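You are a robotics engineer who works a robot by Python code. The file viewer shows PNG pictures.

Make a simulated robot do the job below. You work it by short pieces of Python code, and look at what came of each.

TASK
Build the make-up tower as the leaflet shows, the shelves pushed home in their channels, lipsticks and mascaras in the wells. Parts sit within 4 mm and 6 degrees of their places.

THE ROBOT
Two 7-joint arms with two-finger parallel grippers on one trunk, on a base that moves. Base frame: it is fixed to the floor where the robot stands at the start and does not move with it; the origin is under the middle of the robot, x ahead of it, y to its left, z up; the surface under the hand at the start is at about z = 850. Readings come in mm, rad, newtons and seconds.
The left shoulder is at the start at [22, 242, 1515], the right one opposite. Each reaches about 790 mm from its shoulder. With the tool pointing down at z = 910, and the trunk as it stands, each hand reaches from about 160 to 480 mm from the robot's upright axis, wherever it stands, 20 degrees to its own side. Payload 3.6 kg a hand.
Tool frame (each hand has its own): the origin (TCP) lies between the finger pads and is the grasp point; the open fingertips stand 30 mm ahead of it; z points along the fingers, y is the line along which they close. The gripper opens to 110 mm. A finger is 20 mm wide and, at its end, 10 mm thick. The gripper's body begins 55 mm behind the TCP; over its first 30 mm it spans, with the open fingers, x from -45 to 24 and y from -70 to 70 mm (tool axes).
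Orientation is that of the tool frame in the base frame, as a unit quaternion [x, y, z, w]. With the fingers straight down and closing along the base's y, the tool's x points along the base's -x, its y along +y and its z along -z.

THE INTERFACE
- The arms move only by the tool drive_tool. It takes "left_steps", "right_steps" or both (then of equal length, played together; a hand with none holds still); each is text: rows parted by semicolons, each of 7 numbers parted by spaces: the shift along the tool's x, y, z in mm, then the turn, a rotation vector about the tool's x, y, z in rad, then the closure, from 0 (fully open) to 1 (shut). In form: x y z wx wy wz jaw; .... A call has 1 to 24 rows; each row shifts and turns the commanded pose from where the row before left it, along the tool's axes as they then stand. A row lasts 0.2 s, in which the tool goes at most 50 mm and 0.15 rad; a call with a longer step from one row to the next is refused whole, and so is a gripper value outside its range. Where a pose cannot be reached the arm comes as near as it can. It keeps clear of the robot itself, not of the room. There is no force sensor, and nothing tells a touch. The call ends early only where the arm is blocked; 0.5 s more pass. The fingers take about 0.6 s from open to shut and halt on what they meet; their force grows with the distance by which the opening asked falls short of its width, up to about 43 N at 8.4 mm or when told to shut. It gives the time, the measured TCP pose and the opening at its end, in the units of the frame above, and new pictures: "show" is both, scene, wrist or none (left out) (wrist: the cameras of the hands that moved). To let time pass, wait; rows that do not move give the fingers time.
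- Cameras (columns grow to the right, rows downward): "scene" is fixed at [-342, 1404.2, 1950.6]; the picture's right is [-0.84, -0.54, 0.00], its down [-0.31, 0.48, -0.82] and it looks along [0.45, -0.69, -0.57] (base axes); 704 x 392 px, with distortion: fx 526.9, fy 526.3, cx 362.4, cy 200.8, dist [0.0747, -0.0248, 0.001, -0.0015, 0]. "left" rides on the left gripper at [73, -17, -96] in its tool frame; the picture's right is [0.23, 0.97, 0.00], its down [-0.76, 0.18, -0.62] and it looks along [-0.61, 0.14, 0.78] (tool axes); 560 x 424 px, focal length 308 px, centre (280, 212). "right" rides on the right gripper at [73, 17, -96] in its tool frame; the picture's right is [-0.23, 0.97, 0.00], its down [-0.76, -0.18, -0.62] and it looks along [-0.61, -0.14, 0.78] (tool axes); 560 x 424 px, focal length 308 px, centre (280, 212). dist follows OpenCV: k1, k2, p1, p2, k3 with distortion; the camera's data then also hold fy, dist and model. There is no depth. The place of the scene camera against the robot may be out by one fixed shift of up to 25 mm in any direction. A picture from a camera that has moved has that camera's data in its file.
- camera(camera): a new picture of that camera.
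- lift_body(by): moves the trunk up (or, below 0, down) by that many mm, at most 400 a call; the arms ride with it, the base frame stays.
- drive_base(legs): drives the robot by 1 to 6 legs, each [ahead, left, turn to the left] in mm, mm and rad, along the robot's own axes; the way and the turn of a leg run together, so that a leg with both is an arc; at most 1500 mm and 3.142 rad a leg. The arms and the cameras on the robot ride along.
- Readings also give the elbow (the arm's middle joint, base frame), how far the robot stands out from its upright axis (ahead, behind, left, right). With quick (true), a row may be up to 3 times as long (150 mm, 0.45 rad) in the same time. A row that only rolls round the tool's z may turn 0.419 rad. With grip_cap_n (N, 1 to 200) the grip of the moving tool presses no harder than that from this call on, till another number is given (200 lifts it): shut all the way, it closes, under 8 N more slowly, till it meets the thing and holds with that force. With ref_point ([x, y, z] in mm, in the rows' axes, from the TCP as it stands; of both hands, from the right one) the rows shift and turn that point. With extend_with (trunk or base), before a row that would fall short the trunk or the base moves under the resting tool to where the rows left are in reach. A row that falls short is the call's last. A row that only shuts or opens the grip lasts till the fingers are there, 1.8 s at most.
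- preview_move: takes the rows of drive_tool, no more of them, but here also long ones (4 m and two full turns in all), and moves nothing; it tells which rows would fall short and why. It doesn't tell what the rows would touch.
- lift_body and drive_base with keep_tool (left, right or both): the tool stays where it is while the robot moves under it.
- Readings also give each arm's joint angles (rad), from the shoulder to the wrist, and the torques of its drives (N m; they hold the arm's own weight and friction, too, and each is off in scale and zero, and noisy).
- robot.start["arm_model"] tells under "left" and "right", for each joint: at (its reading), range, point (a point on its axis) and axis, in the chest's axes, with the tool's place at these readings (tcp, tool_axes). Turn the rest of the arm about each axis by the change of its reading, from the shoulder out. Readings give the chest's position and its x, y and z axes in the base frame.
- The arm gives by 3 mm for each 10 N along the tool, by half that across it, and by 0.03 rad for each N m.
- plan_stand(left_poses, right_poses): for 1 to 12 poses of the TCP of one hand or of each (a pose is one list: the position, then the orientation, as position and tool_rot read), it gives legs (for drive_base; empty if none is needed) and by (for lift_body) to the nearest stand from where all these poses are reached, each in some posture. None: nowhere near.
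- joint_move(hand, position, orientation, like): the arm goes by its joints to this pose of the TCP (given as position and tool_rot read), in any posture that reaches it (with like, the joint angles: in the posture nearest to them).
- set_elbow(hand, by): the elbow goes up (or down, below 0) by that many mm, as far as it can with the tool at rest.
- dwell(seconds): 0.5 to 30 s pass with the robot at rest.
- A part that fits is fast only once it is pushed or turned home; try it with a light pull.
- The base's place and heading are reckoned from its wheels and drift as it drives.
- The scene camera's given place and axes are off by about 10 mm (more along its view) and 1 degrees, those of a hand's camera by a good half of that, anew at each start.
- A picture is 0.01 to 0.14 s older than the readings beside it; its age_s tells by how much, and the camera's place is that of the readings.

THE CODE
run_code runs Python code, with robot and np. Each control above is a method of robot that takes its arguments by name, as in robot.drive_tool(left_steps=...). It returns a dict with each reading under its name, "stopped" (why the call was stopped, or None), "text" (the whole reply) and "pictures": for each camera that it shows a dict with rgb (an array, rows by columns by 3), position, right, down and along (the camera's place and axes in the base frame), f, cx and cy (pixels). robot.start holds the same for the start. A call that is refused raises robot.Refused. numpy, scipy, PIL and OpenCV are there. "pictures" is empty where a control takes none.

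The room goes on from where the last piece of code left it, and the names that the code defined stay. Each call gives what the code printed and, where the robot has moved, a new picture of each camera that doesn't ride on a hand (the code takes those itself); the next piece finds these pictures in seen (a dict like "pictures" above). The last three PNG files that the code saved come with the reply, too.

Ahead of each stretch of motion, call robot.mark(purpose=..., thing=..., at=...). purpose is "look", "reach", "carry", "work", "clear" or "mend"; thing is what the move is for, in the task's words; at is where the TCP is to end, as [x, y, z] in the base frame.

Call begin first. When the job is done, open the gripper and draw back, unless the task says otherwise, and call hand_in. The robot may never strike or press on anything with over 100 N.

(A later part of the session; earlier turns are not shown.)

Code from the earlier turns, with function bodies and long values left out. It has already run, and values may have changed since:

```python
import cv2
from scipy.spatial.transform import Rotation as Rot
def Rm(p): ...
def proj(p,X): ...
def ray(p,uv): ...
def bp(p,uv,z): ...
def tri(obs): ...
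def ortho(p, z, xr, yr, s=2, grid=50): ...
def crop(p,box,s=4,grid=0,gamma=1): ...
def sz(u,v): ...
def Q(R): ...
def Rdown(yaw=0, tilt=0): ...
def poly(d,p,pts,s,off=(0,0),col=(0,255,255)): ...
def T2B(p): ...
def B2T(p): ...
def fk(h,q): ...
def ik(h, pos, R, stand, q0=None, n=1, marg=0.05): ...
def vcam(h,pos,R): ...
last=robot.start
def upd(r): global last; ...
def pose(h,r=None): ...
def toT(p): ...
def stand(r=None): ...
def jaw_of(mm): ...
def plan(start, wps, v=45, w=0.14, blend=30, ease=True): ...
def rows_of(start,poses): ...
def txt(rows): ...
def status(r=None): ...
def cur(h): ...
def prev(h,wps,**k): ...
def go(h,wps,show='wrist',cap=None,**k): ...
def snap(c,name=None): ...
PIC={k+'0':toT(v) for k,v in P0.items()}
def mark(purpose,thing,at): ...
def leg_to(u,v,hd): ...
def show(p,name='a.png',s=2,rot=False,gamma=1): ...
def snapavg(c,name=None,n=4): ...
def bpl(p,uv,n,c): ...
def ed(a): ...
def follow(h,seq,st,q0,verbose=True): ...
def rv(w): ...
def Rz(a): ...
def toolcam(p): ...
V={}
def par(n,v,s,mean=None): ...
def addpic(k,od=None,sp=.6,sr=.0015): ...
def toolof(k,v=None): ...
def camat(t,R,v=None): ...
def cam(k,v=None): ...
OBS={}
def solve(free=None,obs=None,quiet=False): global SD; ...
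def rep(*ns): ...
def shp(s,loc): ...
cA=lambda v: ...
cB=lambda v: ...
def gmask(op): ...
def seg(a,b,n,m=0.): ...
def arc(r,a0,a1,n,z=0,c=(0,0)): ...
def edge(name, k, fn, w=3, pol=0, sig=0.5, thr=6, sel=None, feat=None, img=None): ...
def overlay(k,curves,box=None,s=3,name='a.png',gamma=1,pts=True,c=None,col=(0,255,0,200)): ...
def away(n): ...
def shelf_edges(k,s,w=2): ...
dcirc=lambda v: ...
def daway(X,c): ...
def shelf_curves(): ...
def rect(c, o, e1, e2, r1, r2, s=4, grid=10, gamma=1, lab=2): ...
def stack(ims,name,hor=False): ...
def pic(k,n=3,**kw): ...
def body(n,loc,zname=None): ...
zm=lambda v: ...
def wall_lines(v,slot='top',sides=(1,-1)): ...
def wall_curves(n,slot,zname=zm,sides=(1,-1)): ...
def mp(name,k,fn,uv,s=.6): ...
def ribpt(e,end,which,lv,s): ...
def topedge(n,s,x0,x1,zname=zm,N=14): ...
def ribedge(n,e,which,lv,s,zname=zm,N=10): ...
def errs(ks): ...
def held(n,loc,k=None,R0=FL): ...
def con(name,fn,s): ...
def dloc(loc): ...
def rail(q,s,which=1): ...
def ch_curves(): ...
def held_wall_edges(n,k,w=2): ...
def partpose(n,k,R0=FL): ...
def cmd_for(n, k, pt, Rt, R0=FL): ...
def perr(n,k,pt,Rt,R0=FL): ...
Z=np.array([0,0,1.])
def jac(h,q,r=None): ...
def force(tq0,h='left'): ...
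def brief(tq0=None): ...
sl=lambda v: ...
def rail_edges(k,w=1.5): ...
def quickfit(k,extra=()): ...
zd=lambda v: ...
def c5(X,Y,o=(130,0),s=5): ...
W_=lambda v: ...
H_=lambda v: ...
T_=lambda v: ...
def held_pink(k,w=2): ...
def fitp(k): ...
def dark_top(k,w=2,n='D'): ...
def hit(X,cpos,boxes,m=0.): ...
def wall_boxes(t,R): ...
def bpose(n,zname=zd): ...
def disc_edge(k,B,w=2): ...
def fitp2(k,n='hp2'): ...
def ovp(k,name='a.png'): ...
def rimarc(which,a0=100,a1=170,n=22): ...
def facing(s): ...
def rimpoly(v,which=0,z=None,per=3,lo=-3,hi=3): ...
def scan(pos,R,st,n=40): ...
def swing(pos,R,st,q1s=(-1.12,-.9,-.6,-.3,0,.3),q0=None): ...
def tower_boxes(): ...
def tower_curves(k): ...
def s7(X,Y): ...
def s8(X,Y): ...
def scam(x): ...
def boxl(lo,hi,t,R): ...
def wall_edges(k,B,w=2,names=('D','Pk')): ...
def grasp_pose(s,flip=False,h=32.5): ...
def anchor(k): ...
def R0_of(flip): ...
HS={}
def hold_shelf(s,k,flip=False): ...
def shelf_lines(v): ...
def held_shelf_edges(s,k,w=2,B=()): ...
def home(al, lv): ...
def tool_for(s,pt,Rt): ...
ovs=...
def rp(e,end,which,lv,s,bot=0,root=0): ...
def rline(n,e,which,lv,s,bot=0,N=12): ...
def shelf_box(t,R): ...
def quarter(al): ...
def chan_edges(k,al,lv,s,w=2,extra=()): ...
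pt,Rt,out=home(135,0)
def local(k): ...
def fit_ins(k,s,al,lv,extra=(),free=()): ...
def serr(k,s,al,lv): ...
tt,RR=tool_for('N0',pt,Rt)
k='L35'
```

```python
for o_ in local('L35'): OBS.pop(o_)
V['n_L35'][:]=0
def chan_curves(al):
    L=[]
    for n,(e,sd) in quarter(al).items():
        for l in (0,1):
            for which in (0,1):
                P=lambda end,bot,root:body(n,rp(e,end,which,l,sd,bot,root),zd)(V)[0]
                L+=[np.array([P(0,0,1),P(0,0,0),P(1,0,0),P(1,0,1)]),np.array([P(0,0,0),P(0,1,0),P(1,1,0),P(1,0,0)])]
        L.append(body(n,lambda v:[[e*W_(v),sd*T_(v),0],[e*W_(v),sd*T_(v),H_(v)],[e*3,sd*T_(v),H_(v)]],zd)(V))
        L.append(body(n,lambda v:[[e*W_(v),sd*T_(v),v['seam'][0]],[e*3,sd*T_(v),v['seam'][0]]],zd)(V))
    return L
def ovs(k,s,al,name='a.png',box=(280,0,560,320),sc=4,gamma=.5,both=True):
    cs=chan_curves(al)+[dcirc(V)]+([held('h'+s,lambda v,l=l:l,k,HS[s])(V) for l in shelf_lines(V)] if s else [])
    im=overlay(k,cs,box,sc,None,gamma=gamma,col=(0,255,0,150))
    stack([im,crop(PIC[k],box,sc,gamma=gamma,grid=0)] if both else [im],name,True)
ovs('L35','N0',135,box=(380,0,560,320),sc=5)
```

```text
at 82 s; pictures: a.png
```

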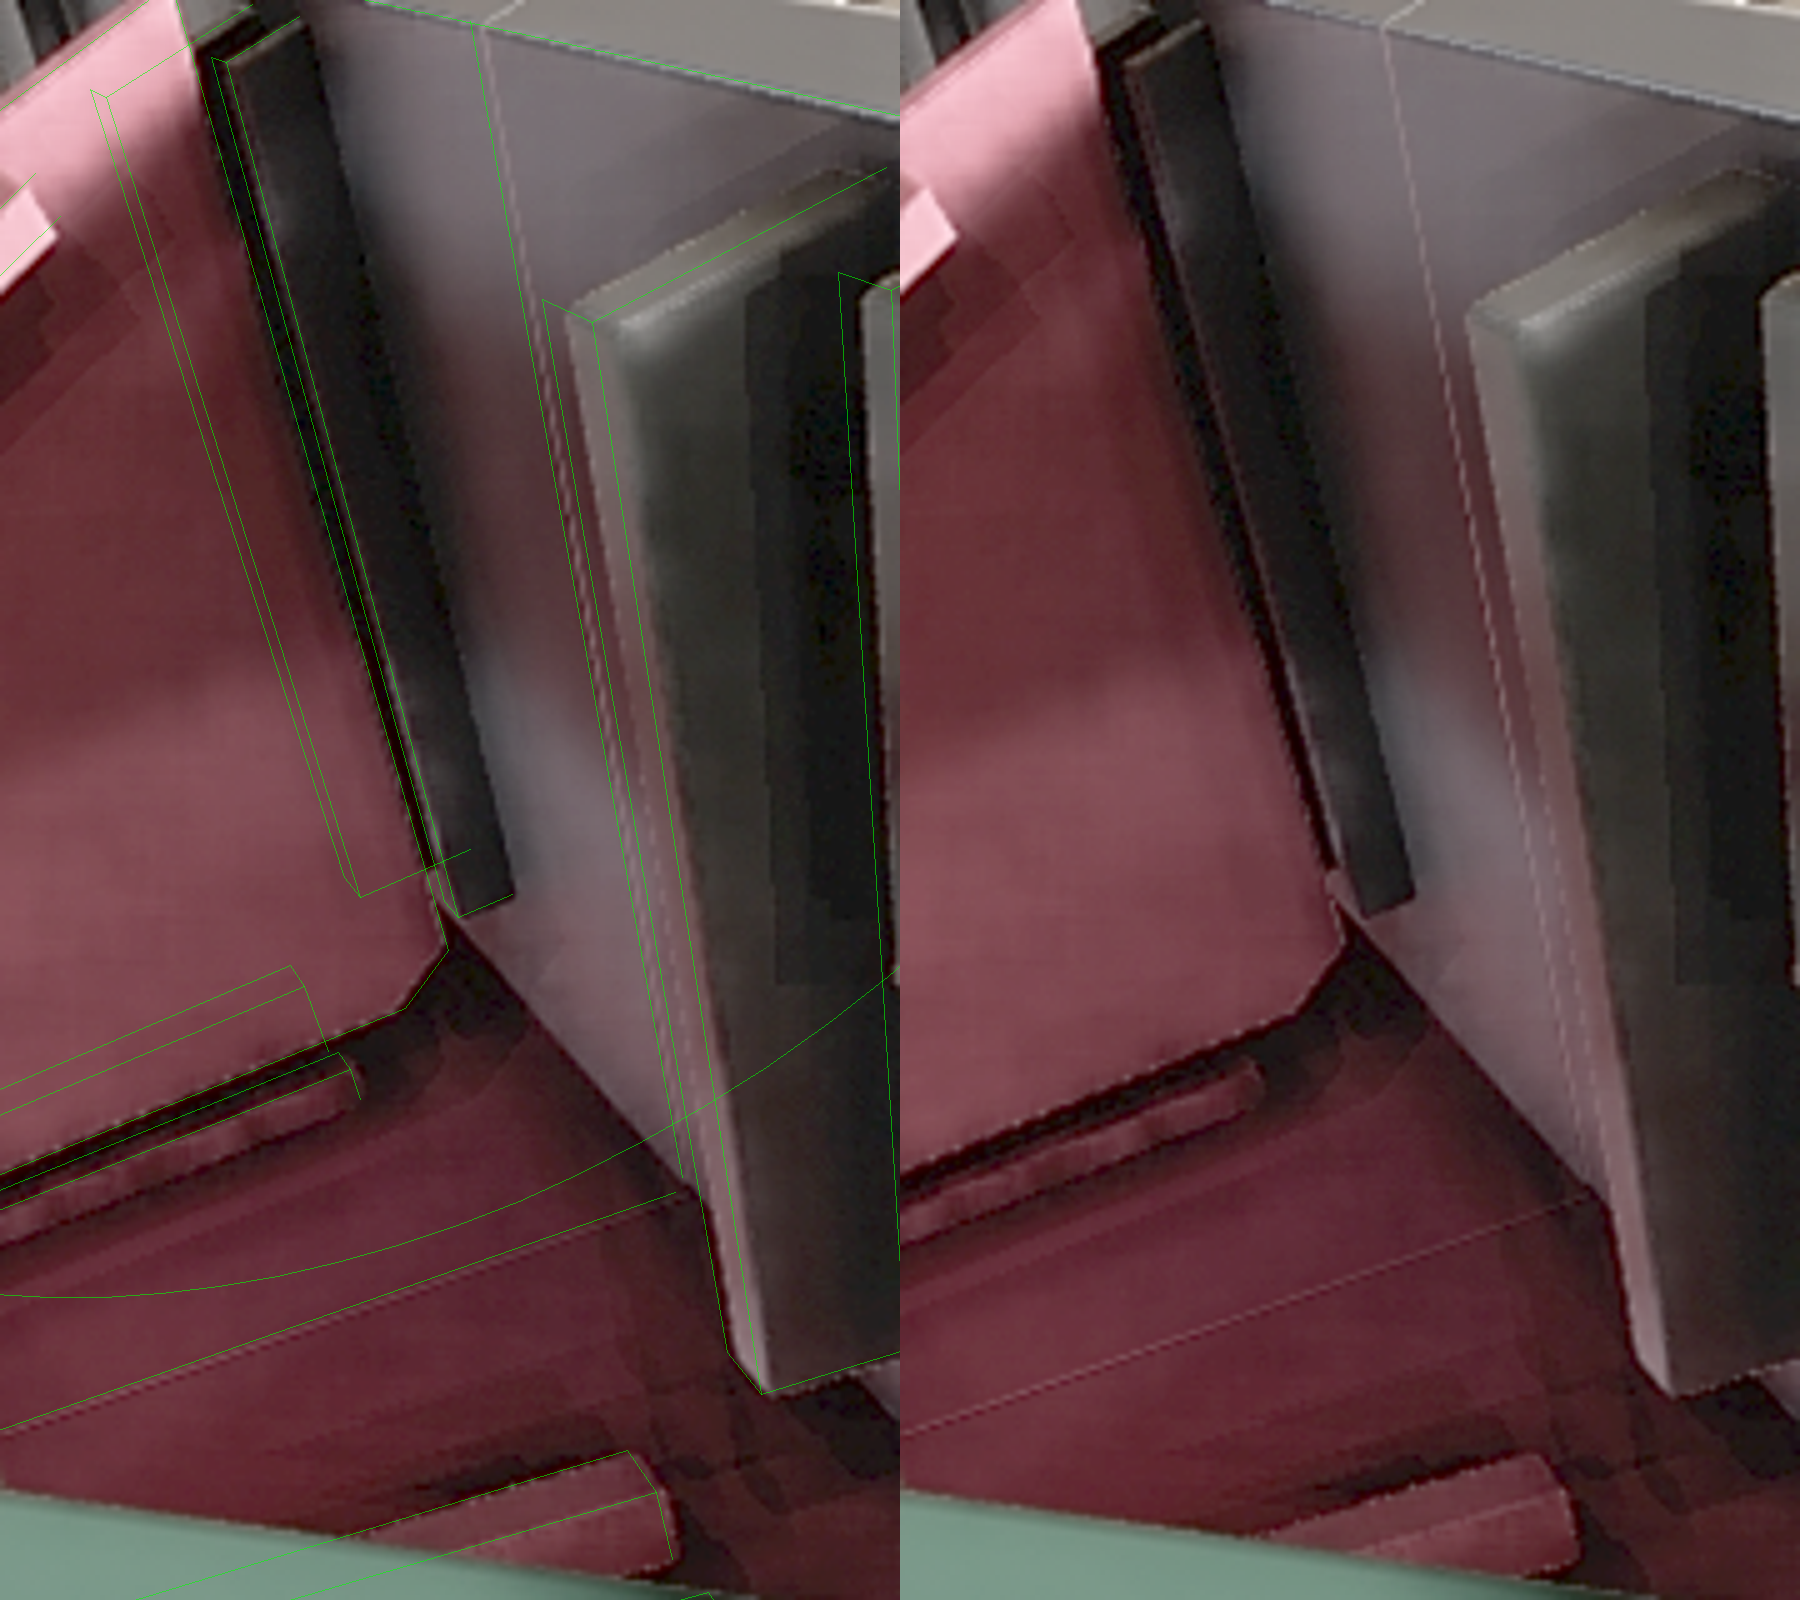

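```python
o=(380,0); k='L35'
for i,(n,a,uv) in enumerate([('D',(1,1,0,1,1),(618,332)),('D',(1,1,0,1,1,1),(567,318)),('D',(1,0,0,1,1),(772,1397)),('D',(1,0,0,1,1,1),(731,1352)),('D',(1,1,1,0,1),(238,68)),('D',(1,0,1,0,1),(463,917)),('D',(1,0,1,0,1,0,1),(515,895)),
    ('Pk',(-1,0,0,1,1),(664,1497)),('Pk',(-1,0,0,1,1,1),(637,1453)),('Pk',(-1,0,1,0,1),(360,1077)),('Pk',(-1,0,1,0,1,1),(348,1060))]): mp('q%d'%i,k,body(n,rp(*a),zd),c5(*uv,o),.8)
mp('seam1',k,body('D',lambda v:[W_(v),T_(v),v['seam'][0]],zd),c5(486,23,o),.7); mp('seam2',k,body('Pk',lambda v:[-T_(v),T_(v),v['seam'][0]],zd),c5(690,1193,o),1)
solve(['n_'+k],local(k)); serr(k,'N0',135,0)
print(chan_edges(k,135,0,'N0',1.5)); held_shelf_edges('N0',k,1.5,tower_boxes()); solve()
rep('rib','rt','seam','wd','D','Pk','hN0','ext'); serr('L34','N0',135,0); serr(k,'N0',135,0); errs([k])
ovs('L35','N0',135,box=(380,0,560,320),sc=5,both=False)
```

```text
iters 4 n 26 rms 0.92 med 0.64
L35 out 9.56 side -1.02 up 1.70 | roll 3.5 pitch 5.1 yaw 3.1 mrad | n [-0.55  0.58 -0.19] sd [0.1  0.16 0.21]
[0, 12, 11, 5, 0, 4, 2, 0, 4]
iters 4 n 2884 rms 0.49 med 0.21
rib [61.583, 9.941, 69.396, 4.596, 60.14, 19.582, 97.152] +- [0.506, 0.087, 0.467, 0.112, 0.283, 0.112, 0.194]
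rt [3.679, 2.69] +- [0.143, 0.223]
seam [91.8] +- [0.478]
wd [198.643, 181.513, 4.93] +- [0.384, 0.45, 0.035]
D [430.223, 342.367, -0.017, 1.564, 0.002, 0.0] +- [0.238, 0.278, 0.174, 0.001, 0.001, 0.001]
Pk [430.384, 341.147, 0.056, -0.007, -0.001, -0.0] +- [0.302, 0.404, 0.177, 0.003, 0.003, 0.002]
hN0 [-0.288, 92.151, 32.735, 0.0, 0.0, -0.002] +- [0.269, 0.337, 0.452, 0.005, 0.005, 0.002]
ext [-8.5032, -2.1538, 8.5608, -0.008, -0.0072, 0.0007] +- [0.242, 0.166, 0.388, 0.001, 0.001, 0.001]
L34 out 25.78 side 1.05 up 5.14 | roll -1.5 pitch -1.4 yaw 0.9 mrad | n [ 0.56 -0.14  0.31] sd [0.24 0.27 0.37]
L35 out 9.08 side -1.07 up 1.30 | roll 3.7 pitch 7.3 yaw 2.6 mrad | n [-0.27  0.24 -0.17] sd [0.21 0.24 0.36]
L35 [357. 417. 967.] [ 1.19  0.18 -0.7 ] [-6.2 -1.9  3. ]
at 82 s; pictures: a.png
```

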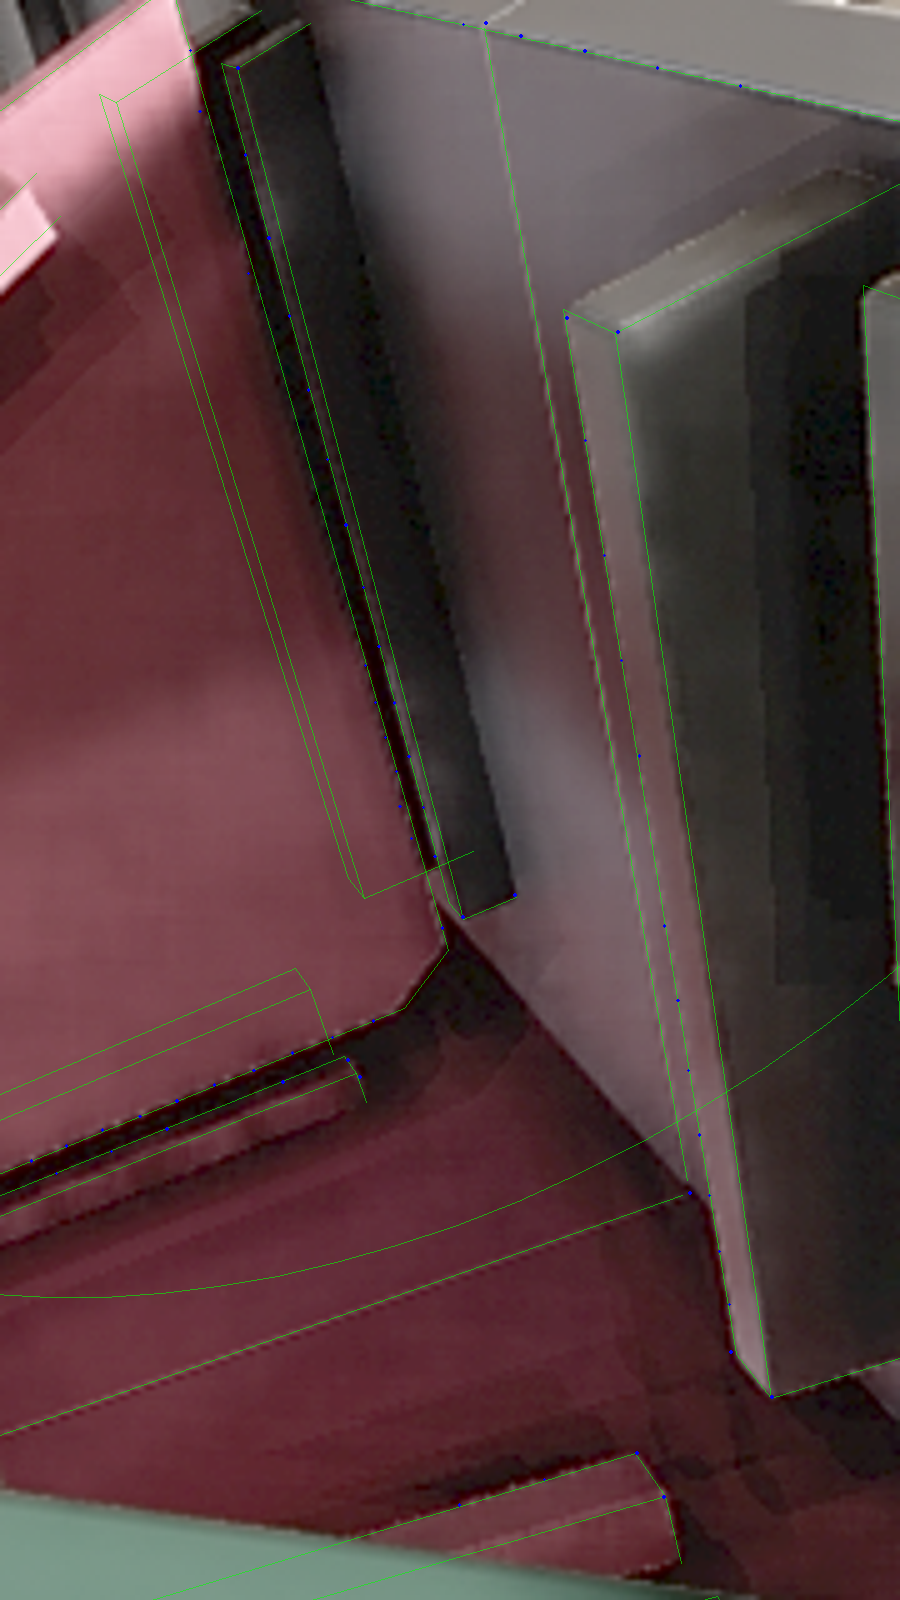

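```python
anchor('L35'); pt,Rt,out=home(135,0); tt,RR=tool_for('N0',pt,Rt); tq=np.array(PIC['L35']['tq'])
mark('work','pink shelf',tt)
r=go('left',[(tt+7.5*out+.7*Z,RR,1,3),(tt-.6*out+.7*Z,RR,1,3)],show=None,blend=0); brief(tq)
k='L36'; p=pic(k,4)
ovs(k,'N0',135,box=(380,0,560,320),sc=5)
```

```text
at [364.3 408.3 967.9] lag [ 0.3 -0.9  1.5] open 3.2 F [ 2.2 -0.2 -3.4] None
at 83 s; pictures: scene, a.png
```

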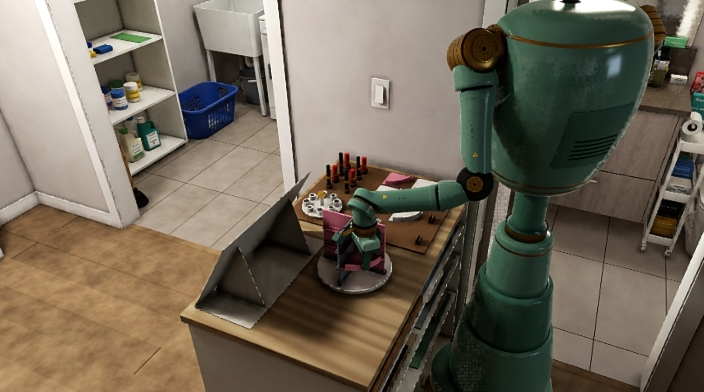

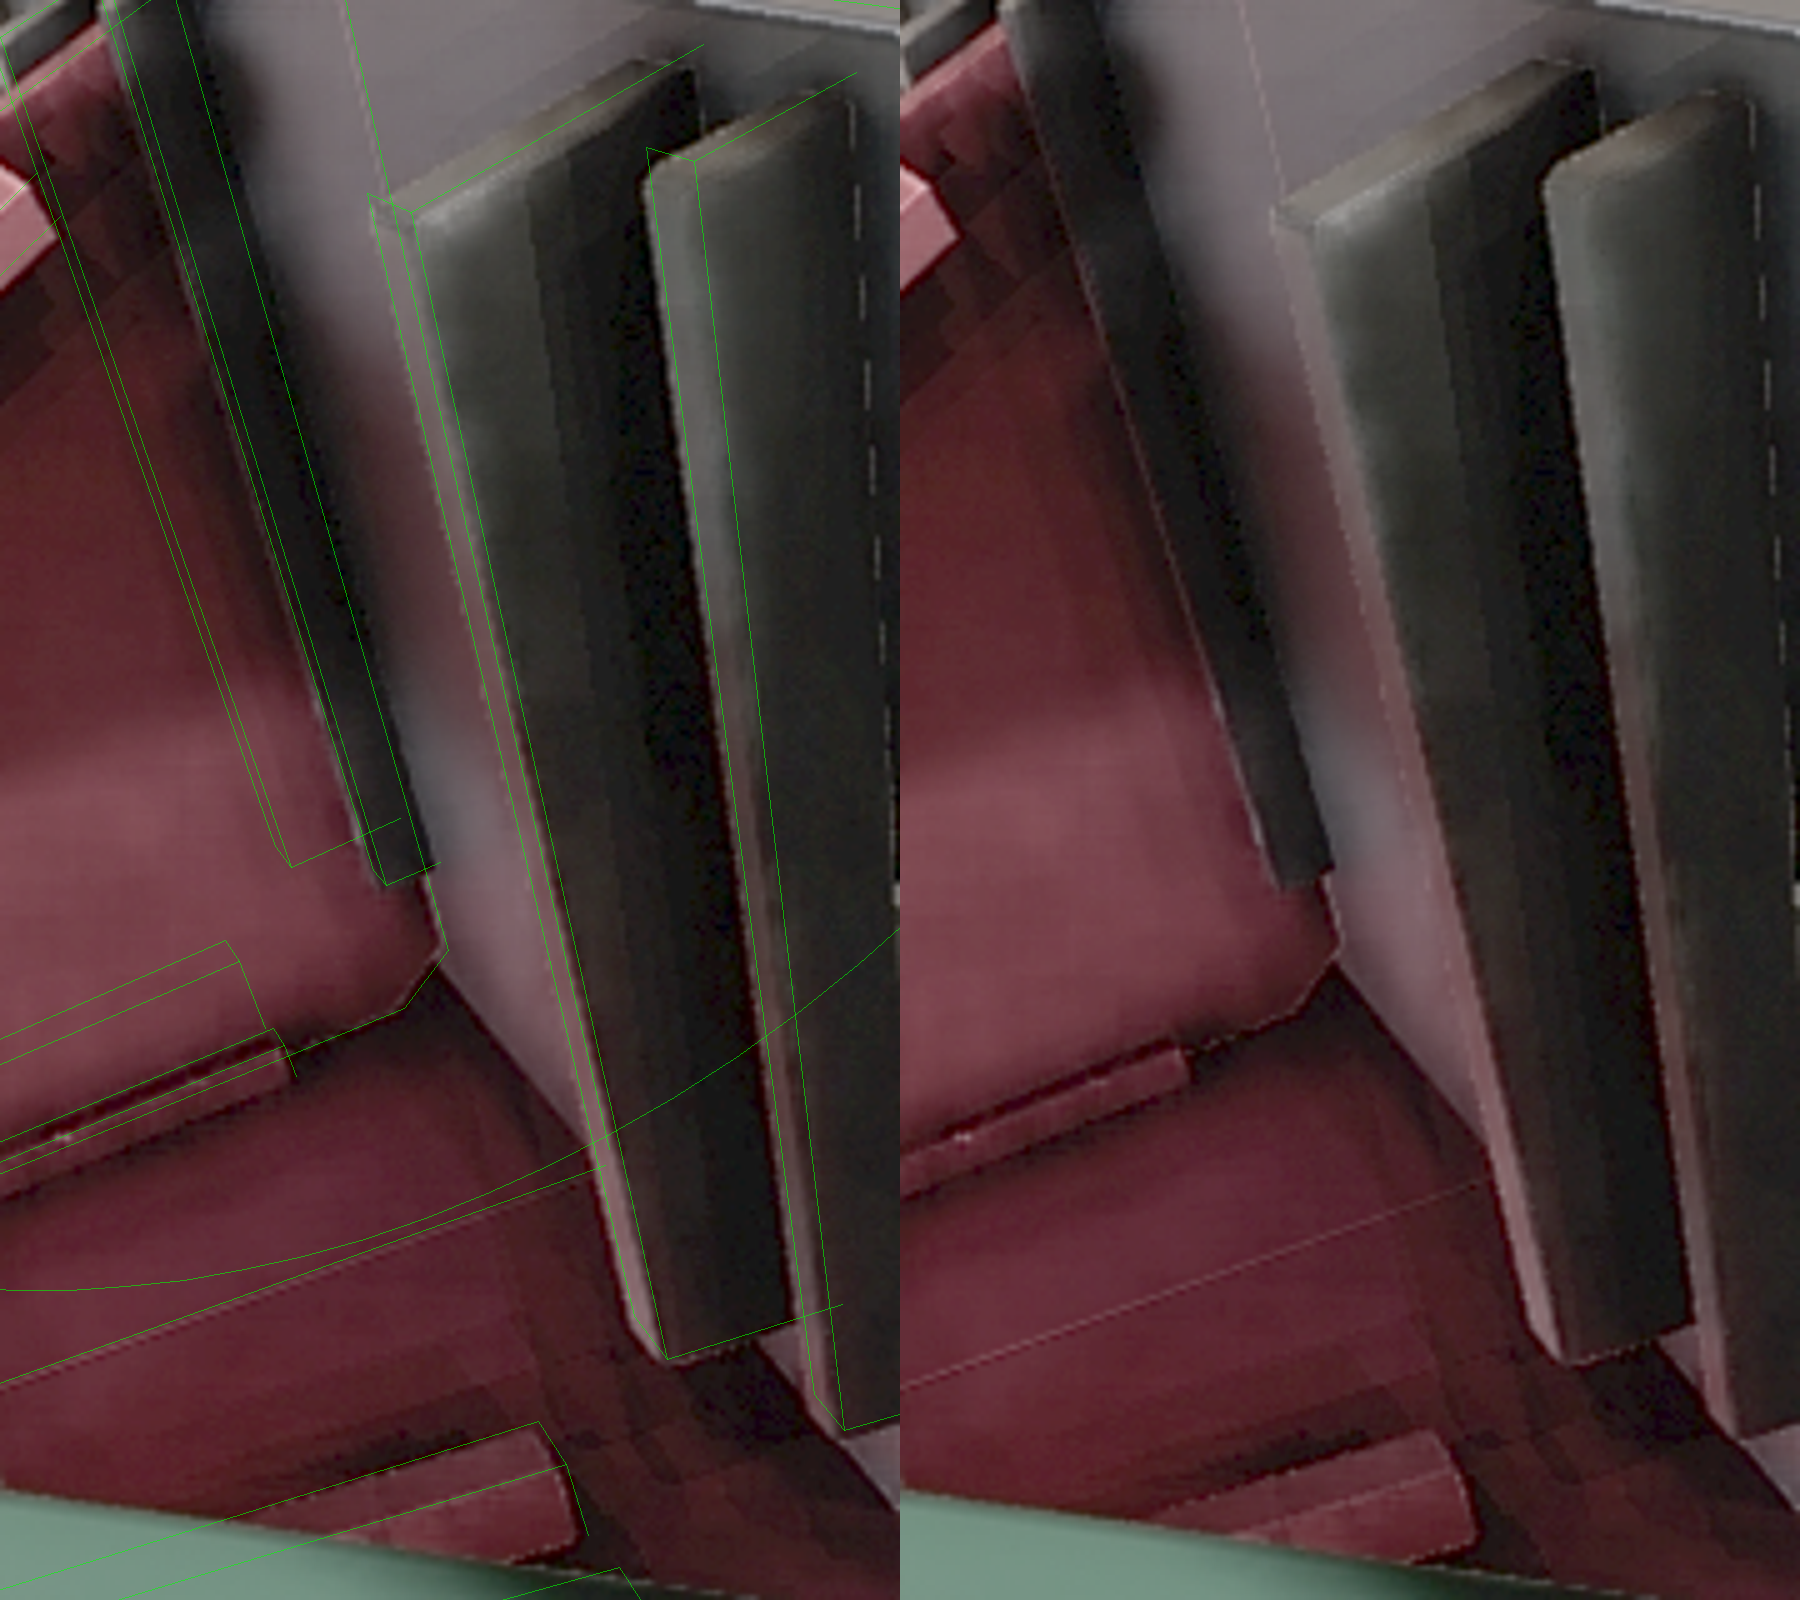

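```python
k='L36'
for i,(n,a,uv) in enumerate([('D',(1,1,0,1,1),(418,234)),('D',(1,1,0,1,1,1),(372,218)),('D',(1,0,0,1,1),(668,1367)),('D',(1,0,0,1,1,1),(628,1322)),('D',(1,0,1,0,1),(384,893)),('D',(1,0,1,0,1,0,1),(437,870)),('D',(1,0,1,1,1),(843,1440)),('D',(1,1,1,1,1),(692,186)),
    ('Pk',(-1,0,0,1,1),(561,1472)),('Pk',(-1,0,0,1,1,1),(534,1429)),('Pk',(-1,0,1,0,1),(283,1052))]): mp('q%d'%i,k,body(n,rp(*a),zd),c5(*uv,o),.8)
solve(['n_'+k],local(k)); serr(k,'N0',135,0)
r=go('left',[(tt-2.4*out+.7*Z,RR,1,2)],show=None,blend=0); brief(tq)
k='L37'; p=pic(k,4)
stack([crop(PIC[q],(200,0,560,320),3,gamma=.6) for q in ['L36','L37']],'a.png',True)
def flow(k1,k2,pts,w=9):
    g1,g2=[(255*(PIC[q]['rgb'].astype(np.float32).mean(2)/255)**.5).astype(np.uint8) for q in (k1,k2)]
    p0=np.float32(pts).reshape(-1,1,2); p1,st,er=cv2.calcOpticalFlowPyrLK(g1,g2,p0,None,winSize=(2*w+1,2*w+1),maxLevel=1); return (p1-p0).reshape(-1,2)
print(flow('L36','L37',[(513,272),(487,286),(462,45),(457,177),(437,210),(290,40),(360,35)]).round(2))
```

```text
iters 3 n 22 rms 0.58 med 0.46
L36 out 0.30 side -0.05 up 1.45 | roll -0.9 pitch -3.3 yaw 1.7 mrad | n [ 0.18  0.68 -0.05] sd [0.1  0.15 0.2 ]
at [364.8 409.7 966.7] lag [-0.4  1.7  0.3] open 3.2 F [ 3.8 -2.4 -2.8] None
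[[ 2.6   0.99]
 [-0.68  1.59]
 [ 3.28 -2.21]
 [ 0.38  0.35]
 [-1.05  0.64]
 [-0.49 -0.64]
 [-0.06  0.01]]
at 84 s; pictures: scene
```

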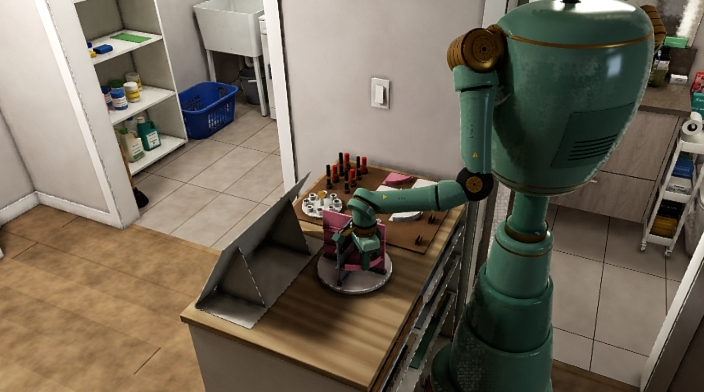

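```python
stack([crop(PIC[q],(250,0,560,320),3,gamma=.6) for q in ['L36','L37']],'b.png',True)
print(PIC['L35']['tq'],PIC['L36']['tq'],PIC['L37']['tq'])
PIC['S6']=snapavg('scene',None,8)
stack([crop(PIC[q],(305,195,405,300),8,gamma=.6) for q in ['S5','S6']],'c.png',True)
```

```text
[-4.2, 6.73, 2.88, 5.52, 0.01, 0.07, -0.09] [-3.21, 6.96, 2.28, 5.27, 0.12, 0.2, -0.12] [-1.64, 7.29, 1.67, 6.02, 0.49, 0.43, -0.06]
at 84 s; pictures: b.png, c.png
```

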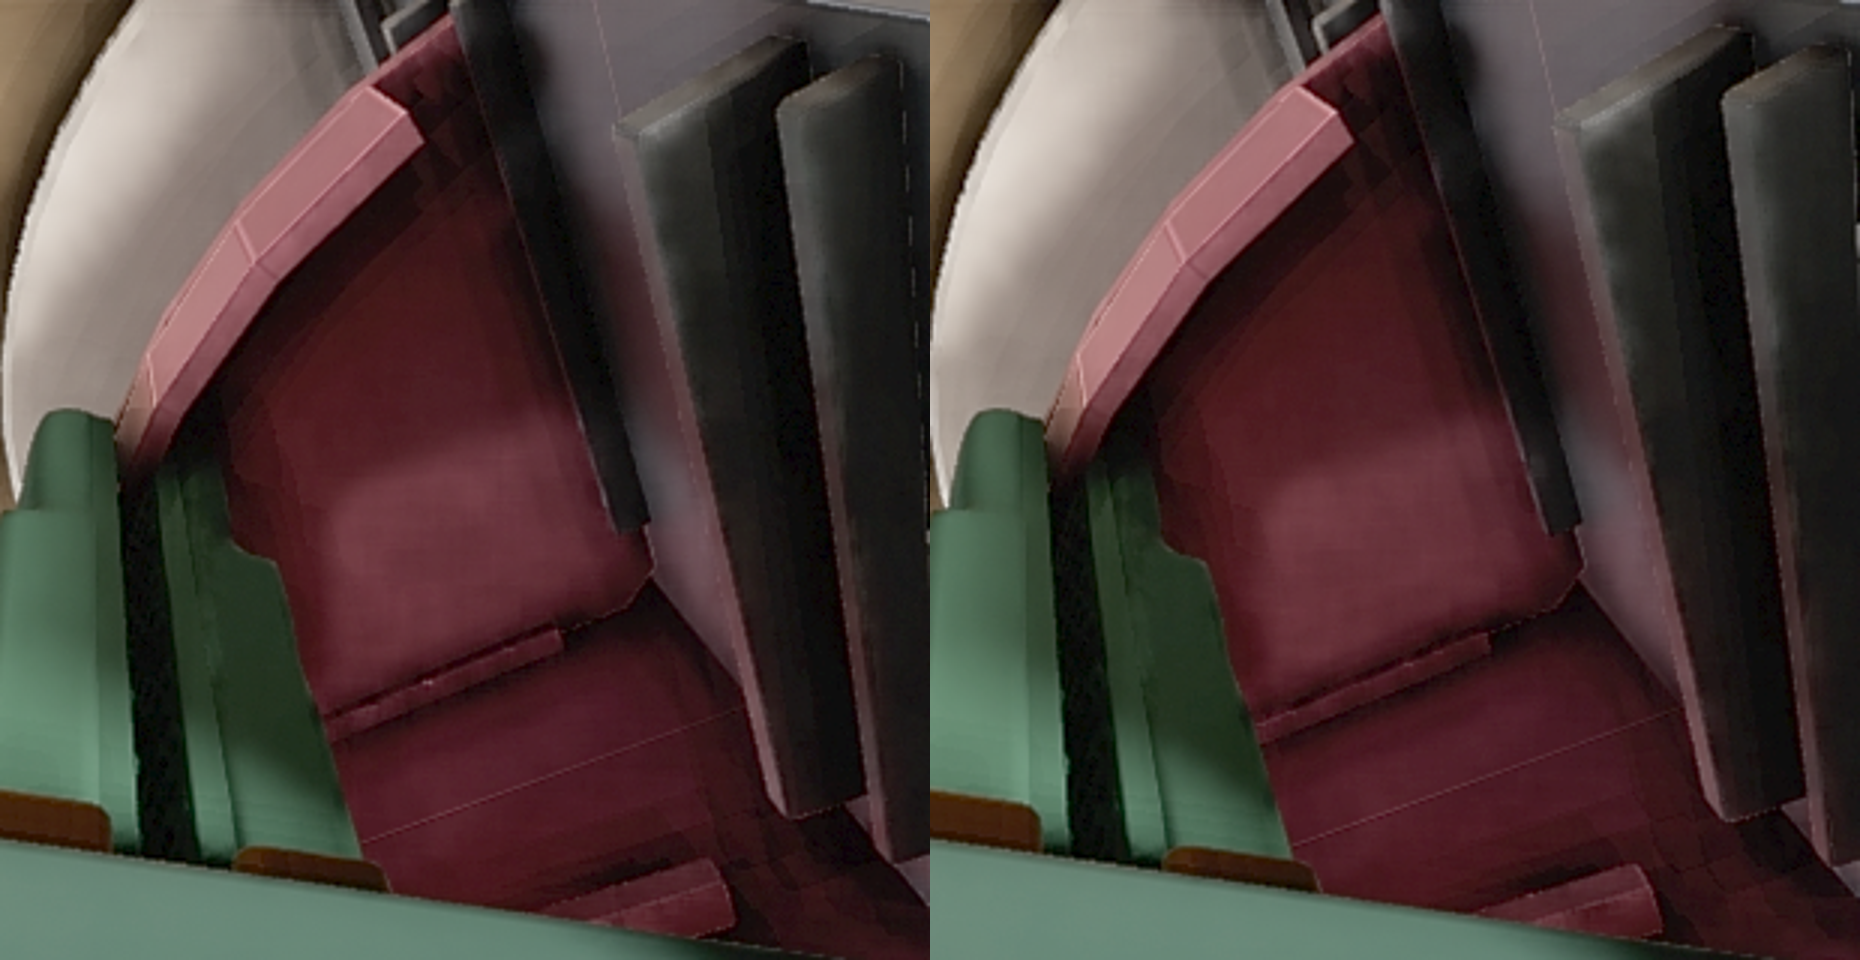

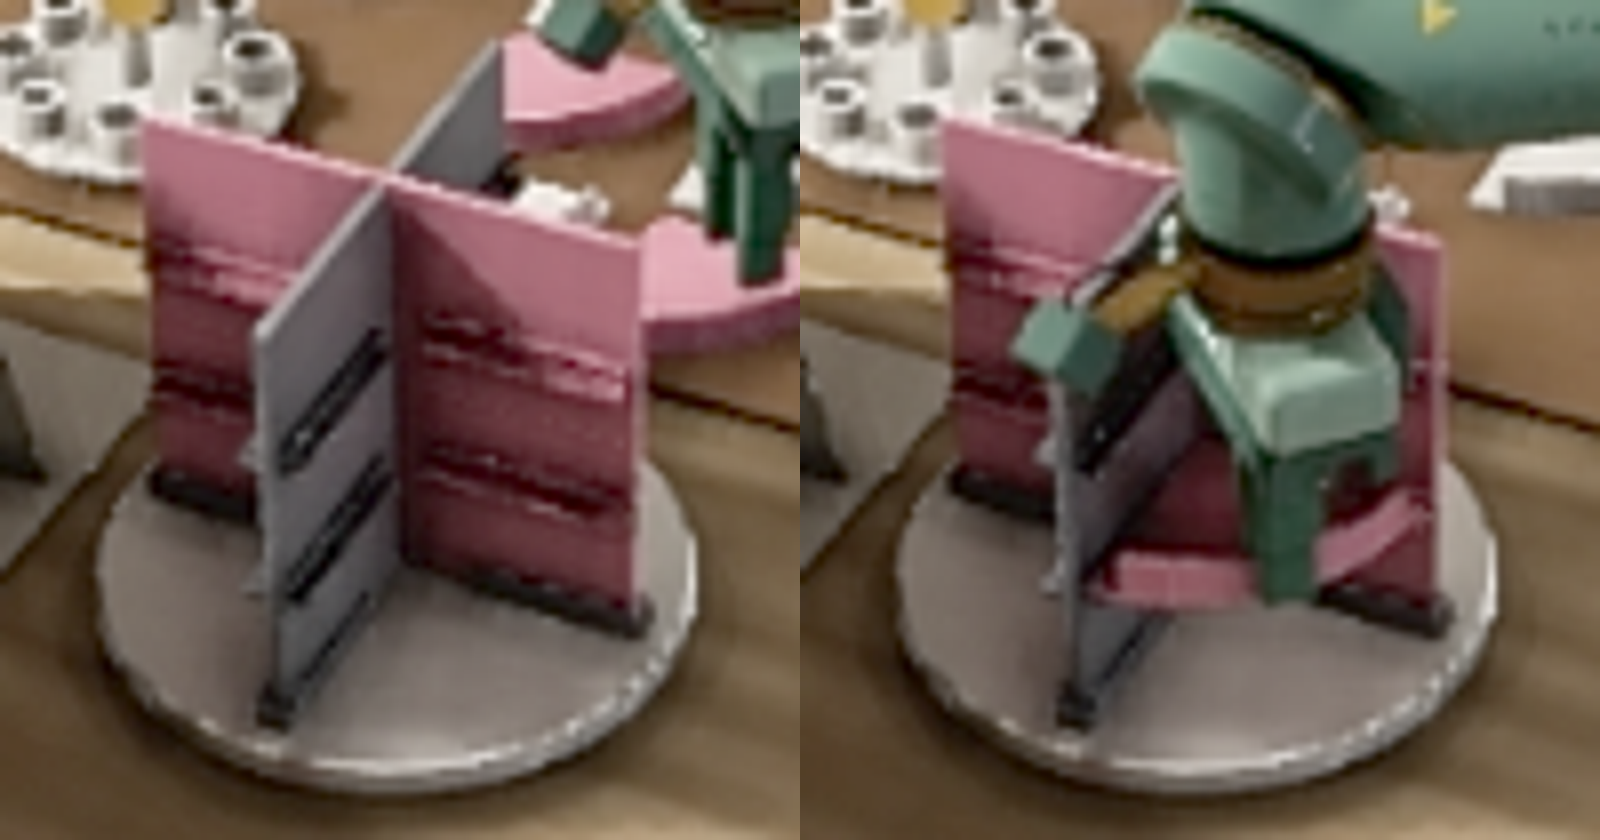

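```python
r=go('left',[(tt+2.2*out+.7*Z,RR,1,2.5)],show=None,blend=0); brief(tq)
k='L38'; p=pic(k,4); print(PIC[k]['tq'])
stack([crop(PIC[q],(250,0,560,320),3,gamma=.6) for q in ['L37','L38']],'a.png',True)
print(flow('L37','L38',[(515,273),(486,287),(465,43),(457,177),(437,210),(290,40),(360,35)]).round(2))
```

```text
at [361.1 412.5 967.4] lag [-0.9  1.4  1. ] open 3.2 F [ 1.8  0.8 -3.2] None
[-3.69, 6.96, 2.78, 5.14, -0.07, 0.15, -0.13]
[[ 3.33  0.41]
 [ 7.59 -0.65]
 [ 7.47  7.24]
 [ 4.34  0.7 ]
 [ 5.58  0.98]
 [ 8.9  -3.51]
 [ 2.78 -2.81]]
at 85 s; pictures: scene, a.png
```

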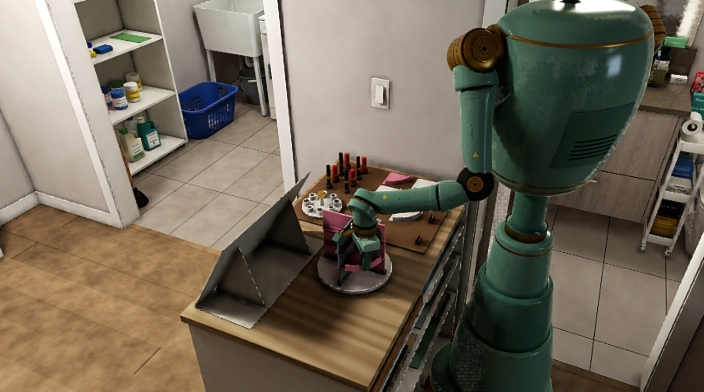

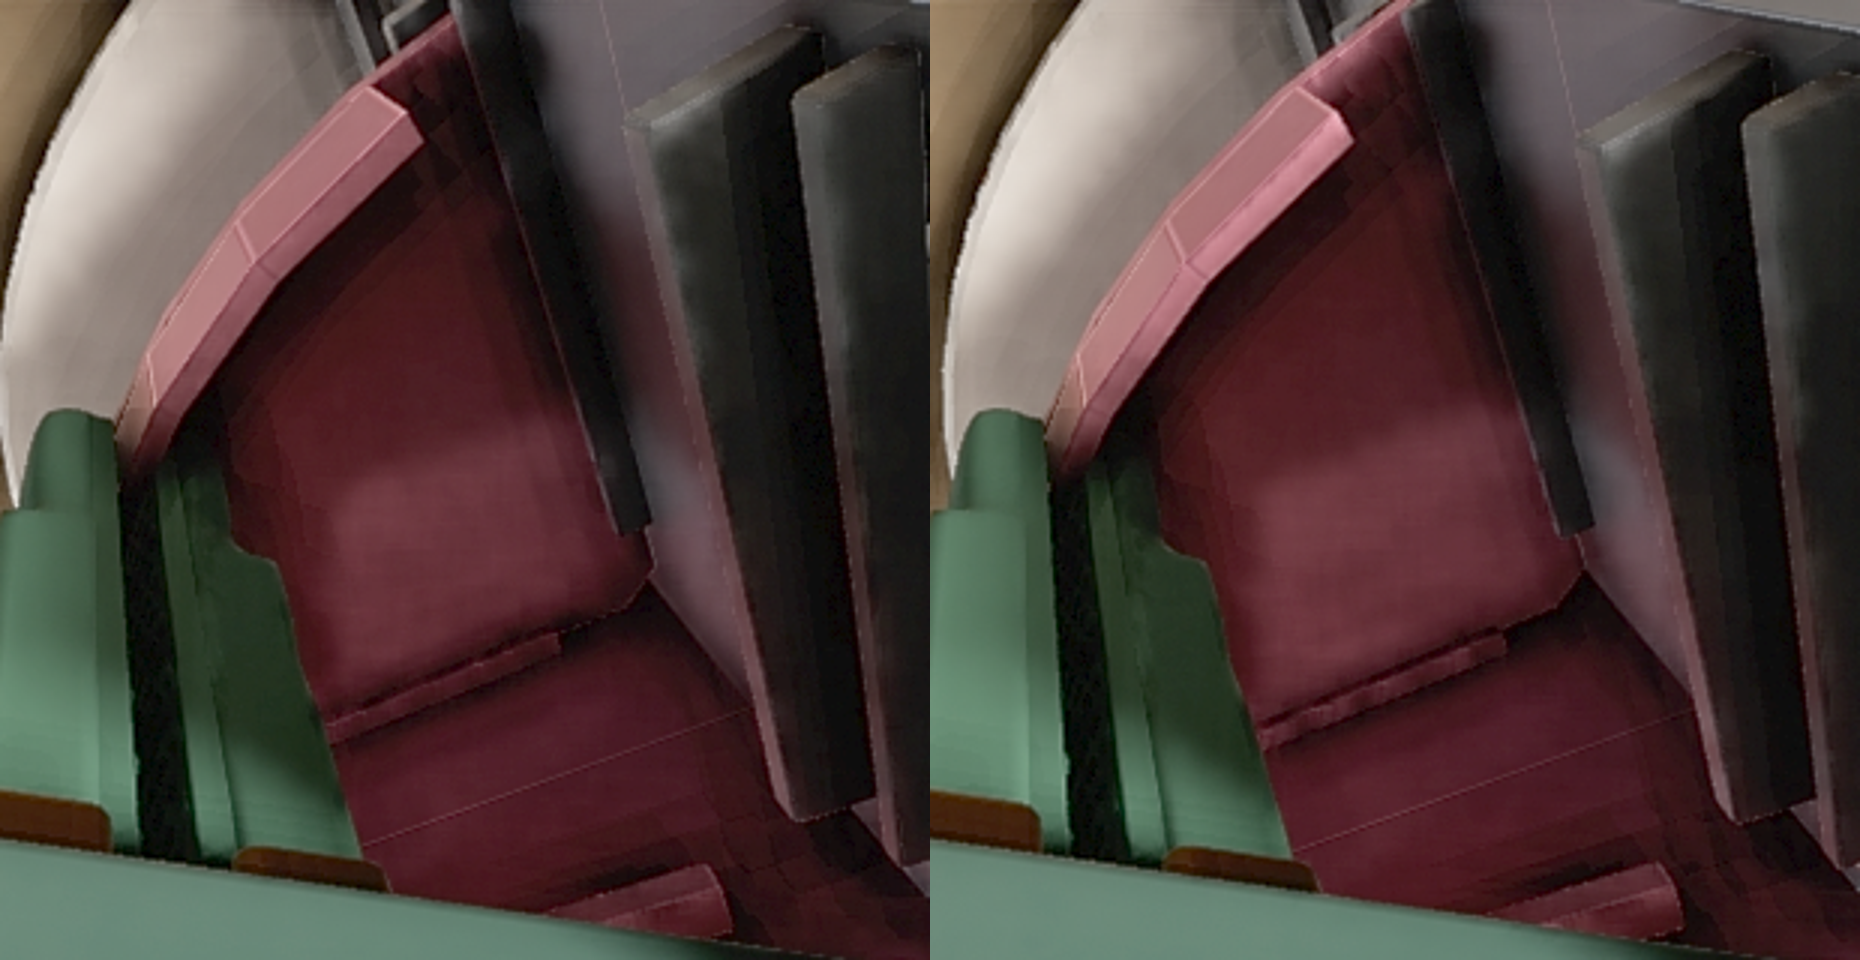

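```python
mark('work','pink shelf',tt)
r=go('left',[(tt-1.6*out+.3*Z,RR,1,2.5),(tt-.9*out-.5*Z,RR,1,2)],show=None,blend=0); brief(tq)
mark('clear','pink shelf',tt+[0,0,140])
r=go('left',[(None,None,jaw_of(20))],show=None); brief(tq)
r=go('left',[(tt+1*out+25*Z,RR,None,20),(tt+14*out+75*Z,RR,jaw_of(22),35)],show=None,blend=10); brief()
k='L39'; p=pic(k,4)
def placed(s,al,lv):
    pt,Rt,out=home(al,lv); par('p'+s,np.r_[pt,Rot.from_matrix(Rt).as_euler('zyx')[0],0,0],[3,3,1,.03,.008,.008]); PL[s]=(al,lv)
PL={}
placed('N0',135,0)
def placed_curves(): return [body('p'+s,lambda v,l=l:l)(V) for s in PL for l in shelf_lines(V)]
im=overlay(k,chan_curves(135)+placed_curves()+[dcirc(V)],(200,0,560,320),4,'a.png',gamma=.6,col=(0,255,0,150))
```

```text
at [364.3 410.1 966.3] lag [0.2 1.1 1.1] open 3.2 F [-0.8 -1.8  0.3] None
at [364.5 409.9 966. ] lag [0.3 0.9 0.8] open 20.5 F [ 2.1  0.8 -3.3] None
at [ 353.4  417.9 1041.6] lag [-0.3 -1.7  0.9] open 21.9 F None None
at 88 s; pictures: scene, a.png
```

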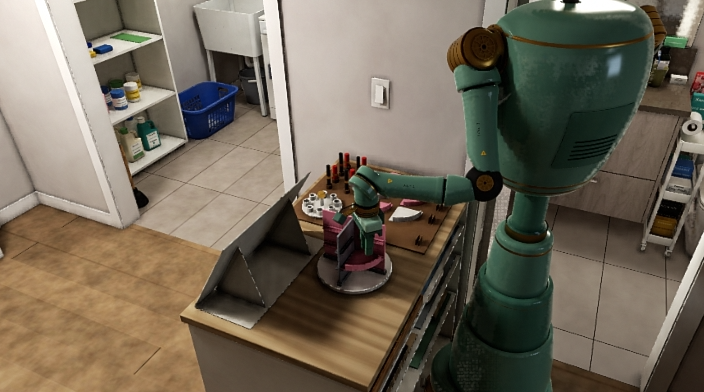

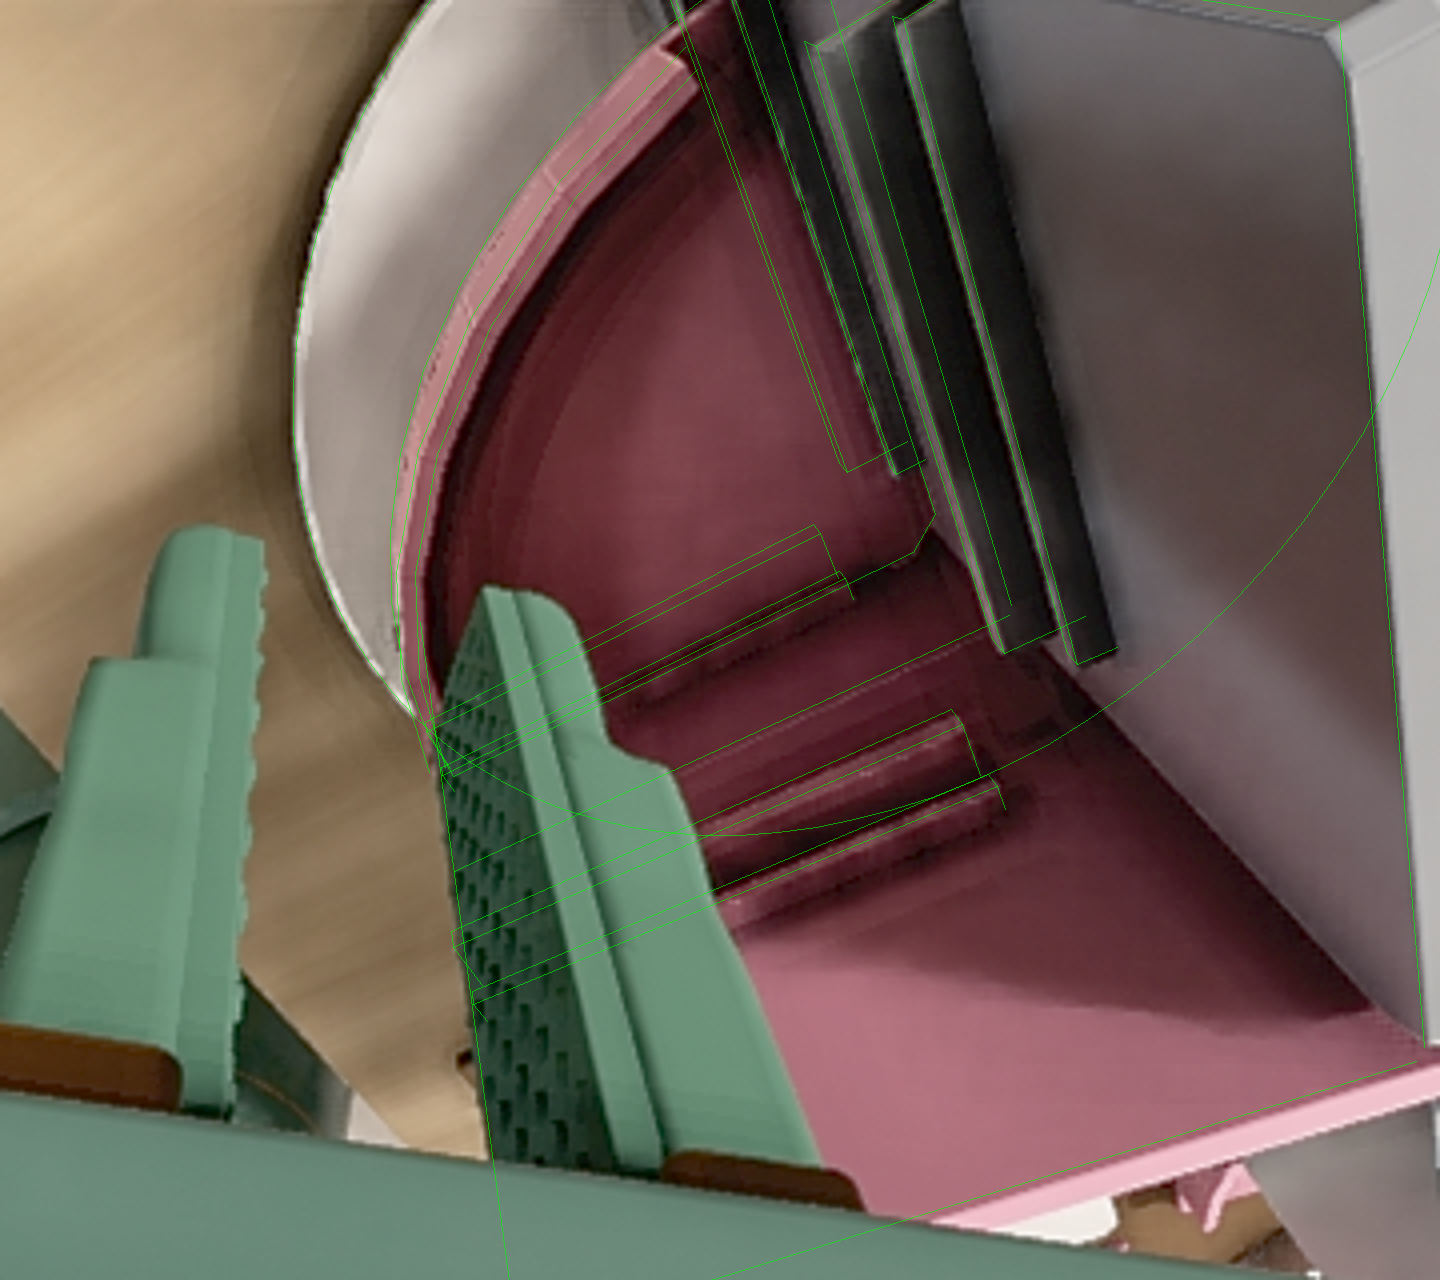

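```python
from scipy.ndimage import gaussian_filter
NP=[40]
def newpic(n=3):
    k='L%d'%NP[0]; NP[0]+=1; pic(k,n); return k
def placed_boxes():
    B=[]
    for s in PL:
        a=V['p'+s]; t=a[:3]; R=Rz(a[3]); B+=shelf_box(t,R)
        P_=rimpoly(V,0,None,0)
        for i in range(6):
            d=P_[i+1]-P_[i]; B.append((t+R@(P_[i]*[1,1,0]),R@Rz(np.arctan2(d[1],d[0])),(0,0,-3),(np.linalg.norm(d),3,16)))
    return B
def model_lines(k,al):
    L=[]; cp=cam(k)['position']
    for n,(e,sd) in quarter(al).items():
        for l in (0,1):
            for which in (0,1):
                for bot in (0,1): L.append(('c%s%d%d%d'%(n,l,which,bot),rline(n,e,which,l,sd,bot,14)))
                for end in (0,1): L.append(('e%s%d%d%d'%(n,l,which,end),body(n,lambda v,a=(e,end,which,l,sd):seg(rp(*a,0,0)(v),rp(*a,0,1)(v),4,.2),zd)))
        L.append(('cv'+n,body(n,lambda v,e=e,sd=sd:seg([e*W_(v),sd*T_(v),72],[e*W_(v),sd*T_(v),172],14),zd)))
        L.append(('ct'+n,topedge(n,-sd,e*10,e*92,zd,12)))
    return L
def fit_tower(k,al,s=None,rng_=2.5):
    for o_ in local(k): OBS.pop(o_)
    V['n_'+k][:]=0; p=PIC[k]; p.setdefault('mask',gmask(p.get('open',110)))
    B=tower_boxes()+placed_boxes()+(shelf_box(*partpose('h'+s,k,HS[s])) if s else []); c=cam(k); L=model_lines(k,al)
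    g=np.sqrt(p['rgb'].astype(float)/255); gx=gaussian_filter(g,(.7,.7,0),order=(0,1,0)); gy=gaussian_filter(g,(.7,.7,0),order=(1,0,0))
    Xs=[];Ns=[]
    for nm,fn in L:
        X=fn(V); uv=proj(c,X); t=np.gradient(uv,axis=0); t/=np.linalg.norm(t,axis=1)[:,None]+1e-9
        ok=(uv[:,0]>8)&(uv[:,0]<551)&(uv[:,1]>8)&(uv[:,1]<400)&((X-c['position'])@c['along']>15)&~hit(X,c['position'],B,.8)
        ok[ok]&=p['mask'][uv[ok,1].astype(int),uv[ok,0].astype(int)]==0
        Xs.append(X[ok]); Ns.append(np.c_[t[:,1],-t[:,0]][ok])
    X=np.concatenate(Xs); N=np.concatenate(Ns); a=np.arange(-rng_,rng_+.01,.33); G=np.array(np.meshgrid(a,a,a)).reshape(3,-1).T
    uv=proj(c,(X[None]-G[:,None]).reshape(-1,3)); NN=np.tile(N,(len(G),1)); m=0
    for ch in range(3): m=m+(map_coordinates(gx[...,ch],uv[:,::-1].T,order=1)*NN[:,0]+map_coordinates(gy[...,ch],uv[:,::-1].T,order=1)*NN[:,1])**2
    m=np.sqrt(m); sc=(m/(m+.025)).reshape(len(G),-1).sum(1)-.5*(G**2).sum(1)/1.2**2*.6; b=G[np.argmax(sc)]; V['n_'+k][:3]=b
    sel=lambda X,c:~hit(X,c['position'],B,.8)
    for it in range(2):
        for nm,fn in L: edge(nm,k,fn,1.25,thr=2.5,sig=.9,sel=sel)
        disc_edge(k,B,2); solve(['n_'+k],local(k),quiet=True)
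    return len(X),b.round(1)
sv={q:(V['n_'+q].copy(),{o_:OBS[o_] for o_ in local(q)}) for q in ['L34','L35','L36']}; keep=dict(PL); PL.clear()
for q in sv:
    serr(q,'N0',135,0); print(fit_tower(q,135,'N0')); serr(q,'N0',135,0)
    for o_ in local(q): OBS.pop(o_)
    V['n_'+q]=sv[q][0]; OBS.update(sv[q][1])
PL.update(keep)
print(fit_tower('L39',135),V['n_L39'].round(3))
```

```text
Traceback (most recent call last):
  File "code74", line 46, in <module>
    serr(q,'N0',135,0); print(fit_tower(q,135,'N0')); serr(q,'N0',135,0)
    ~~~~^^^^^^^^^^^^^^
  File "code66", line 10, in serr
    print(k,'out %.2f side %.2f up %.2f | roll %.1f pitch %.1f yaw %.1f mrad | n'%(d@out,d@tg,d[2],w@out,w@tg,w[2]),V['n_'+k][:3].round(2),'sd',SD['n_'+k][:3].round(2))
                                                                                                                                                ~~^^^^^^^^
KeyError: 'n_L34'
at 88 s; pictures: none, as the robot has not moved
```

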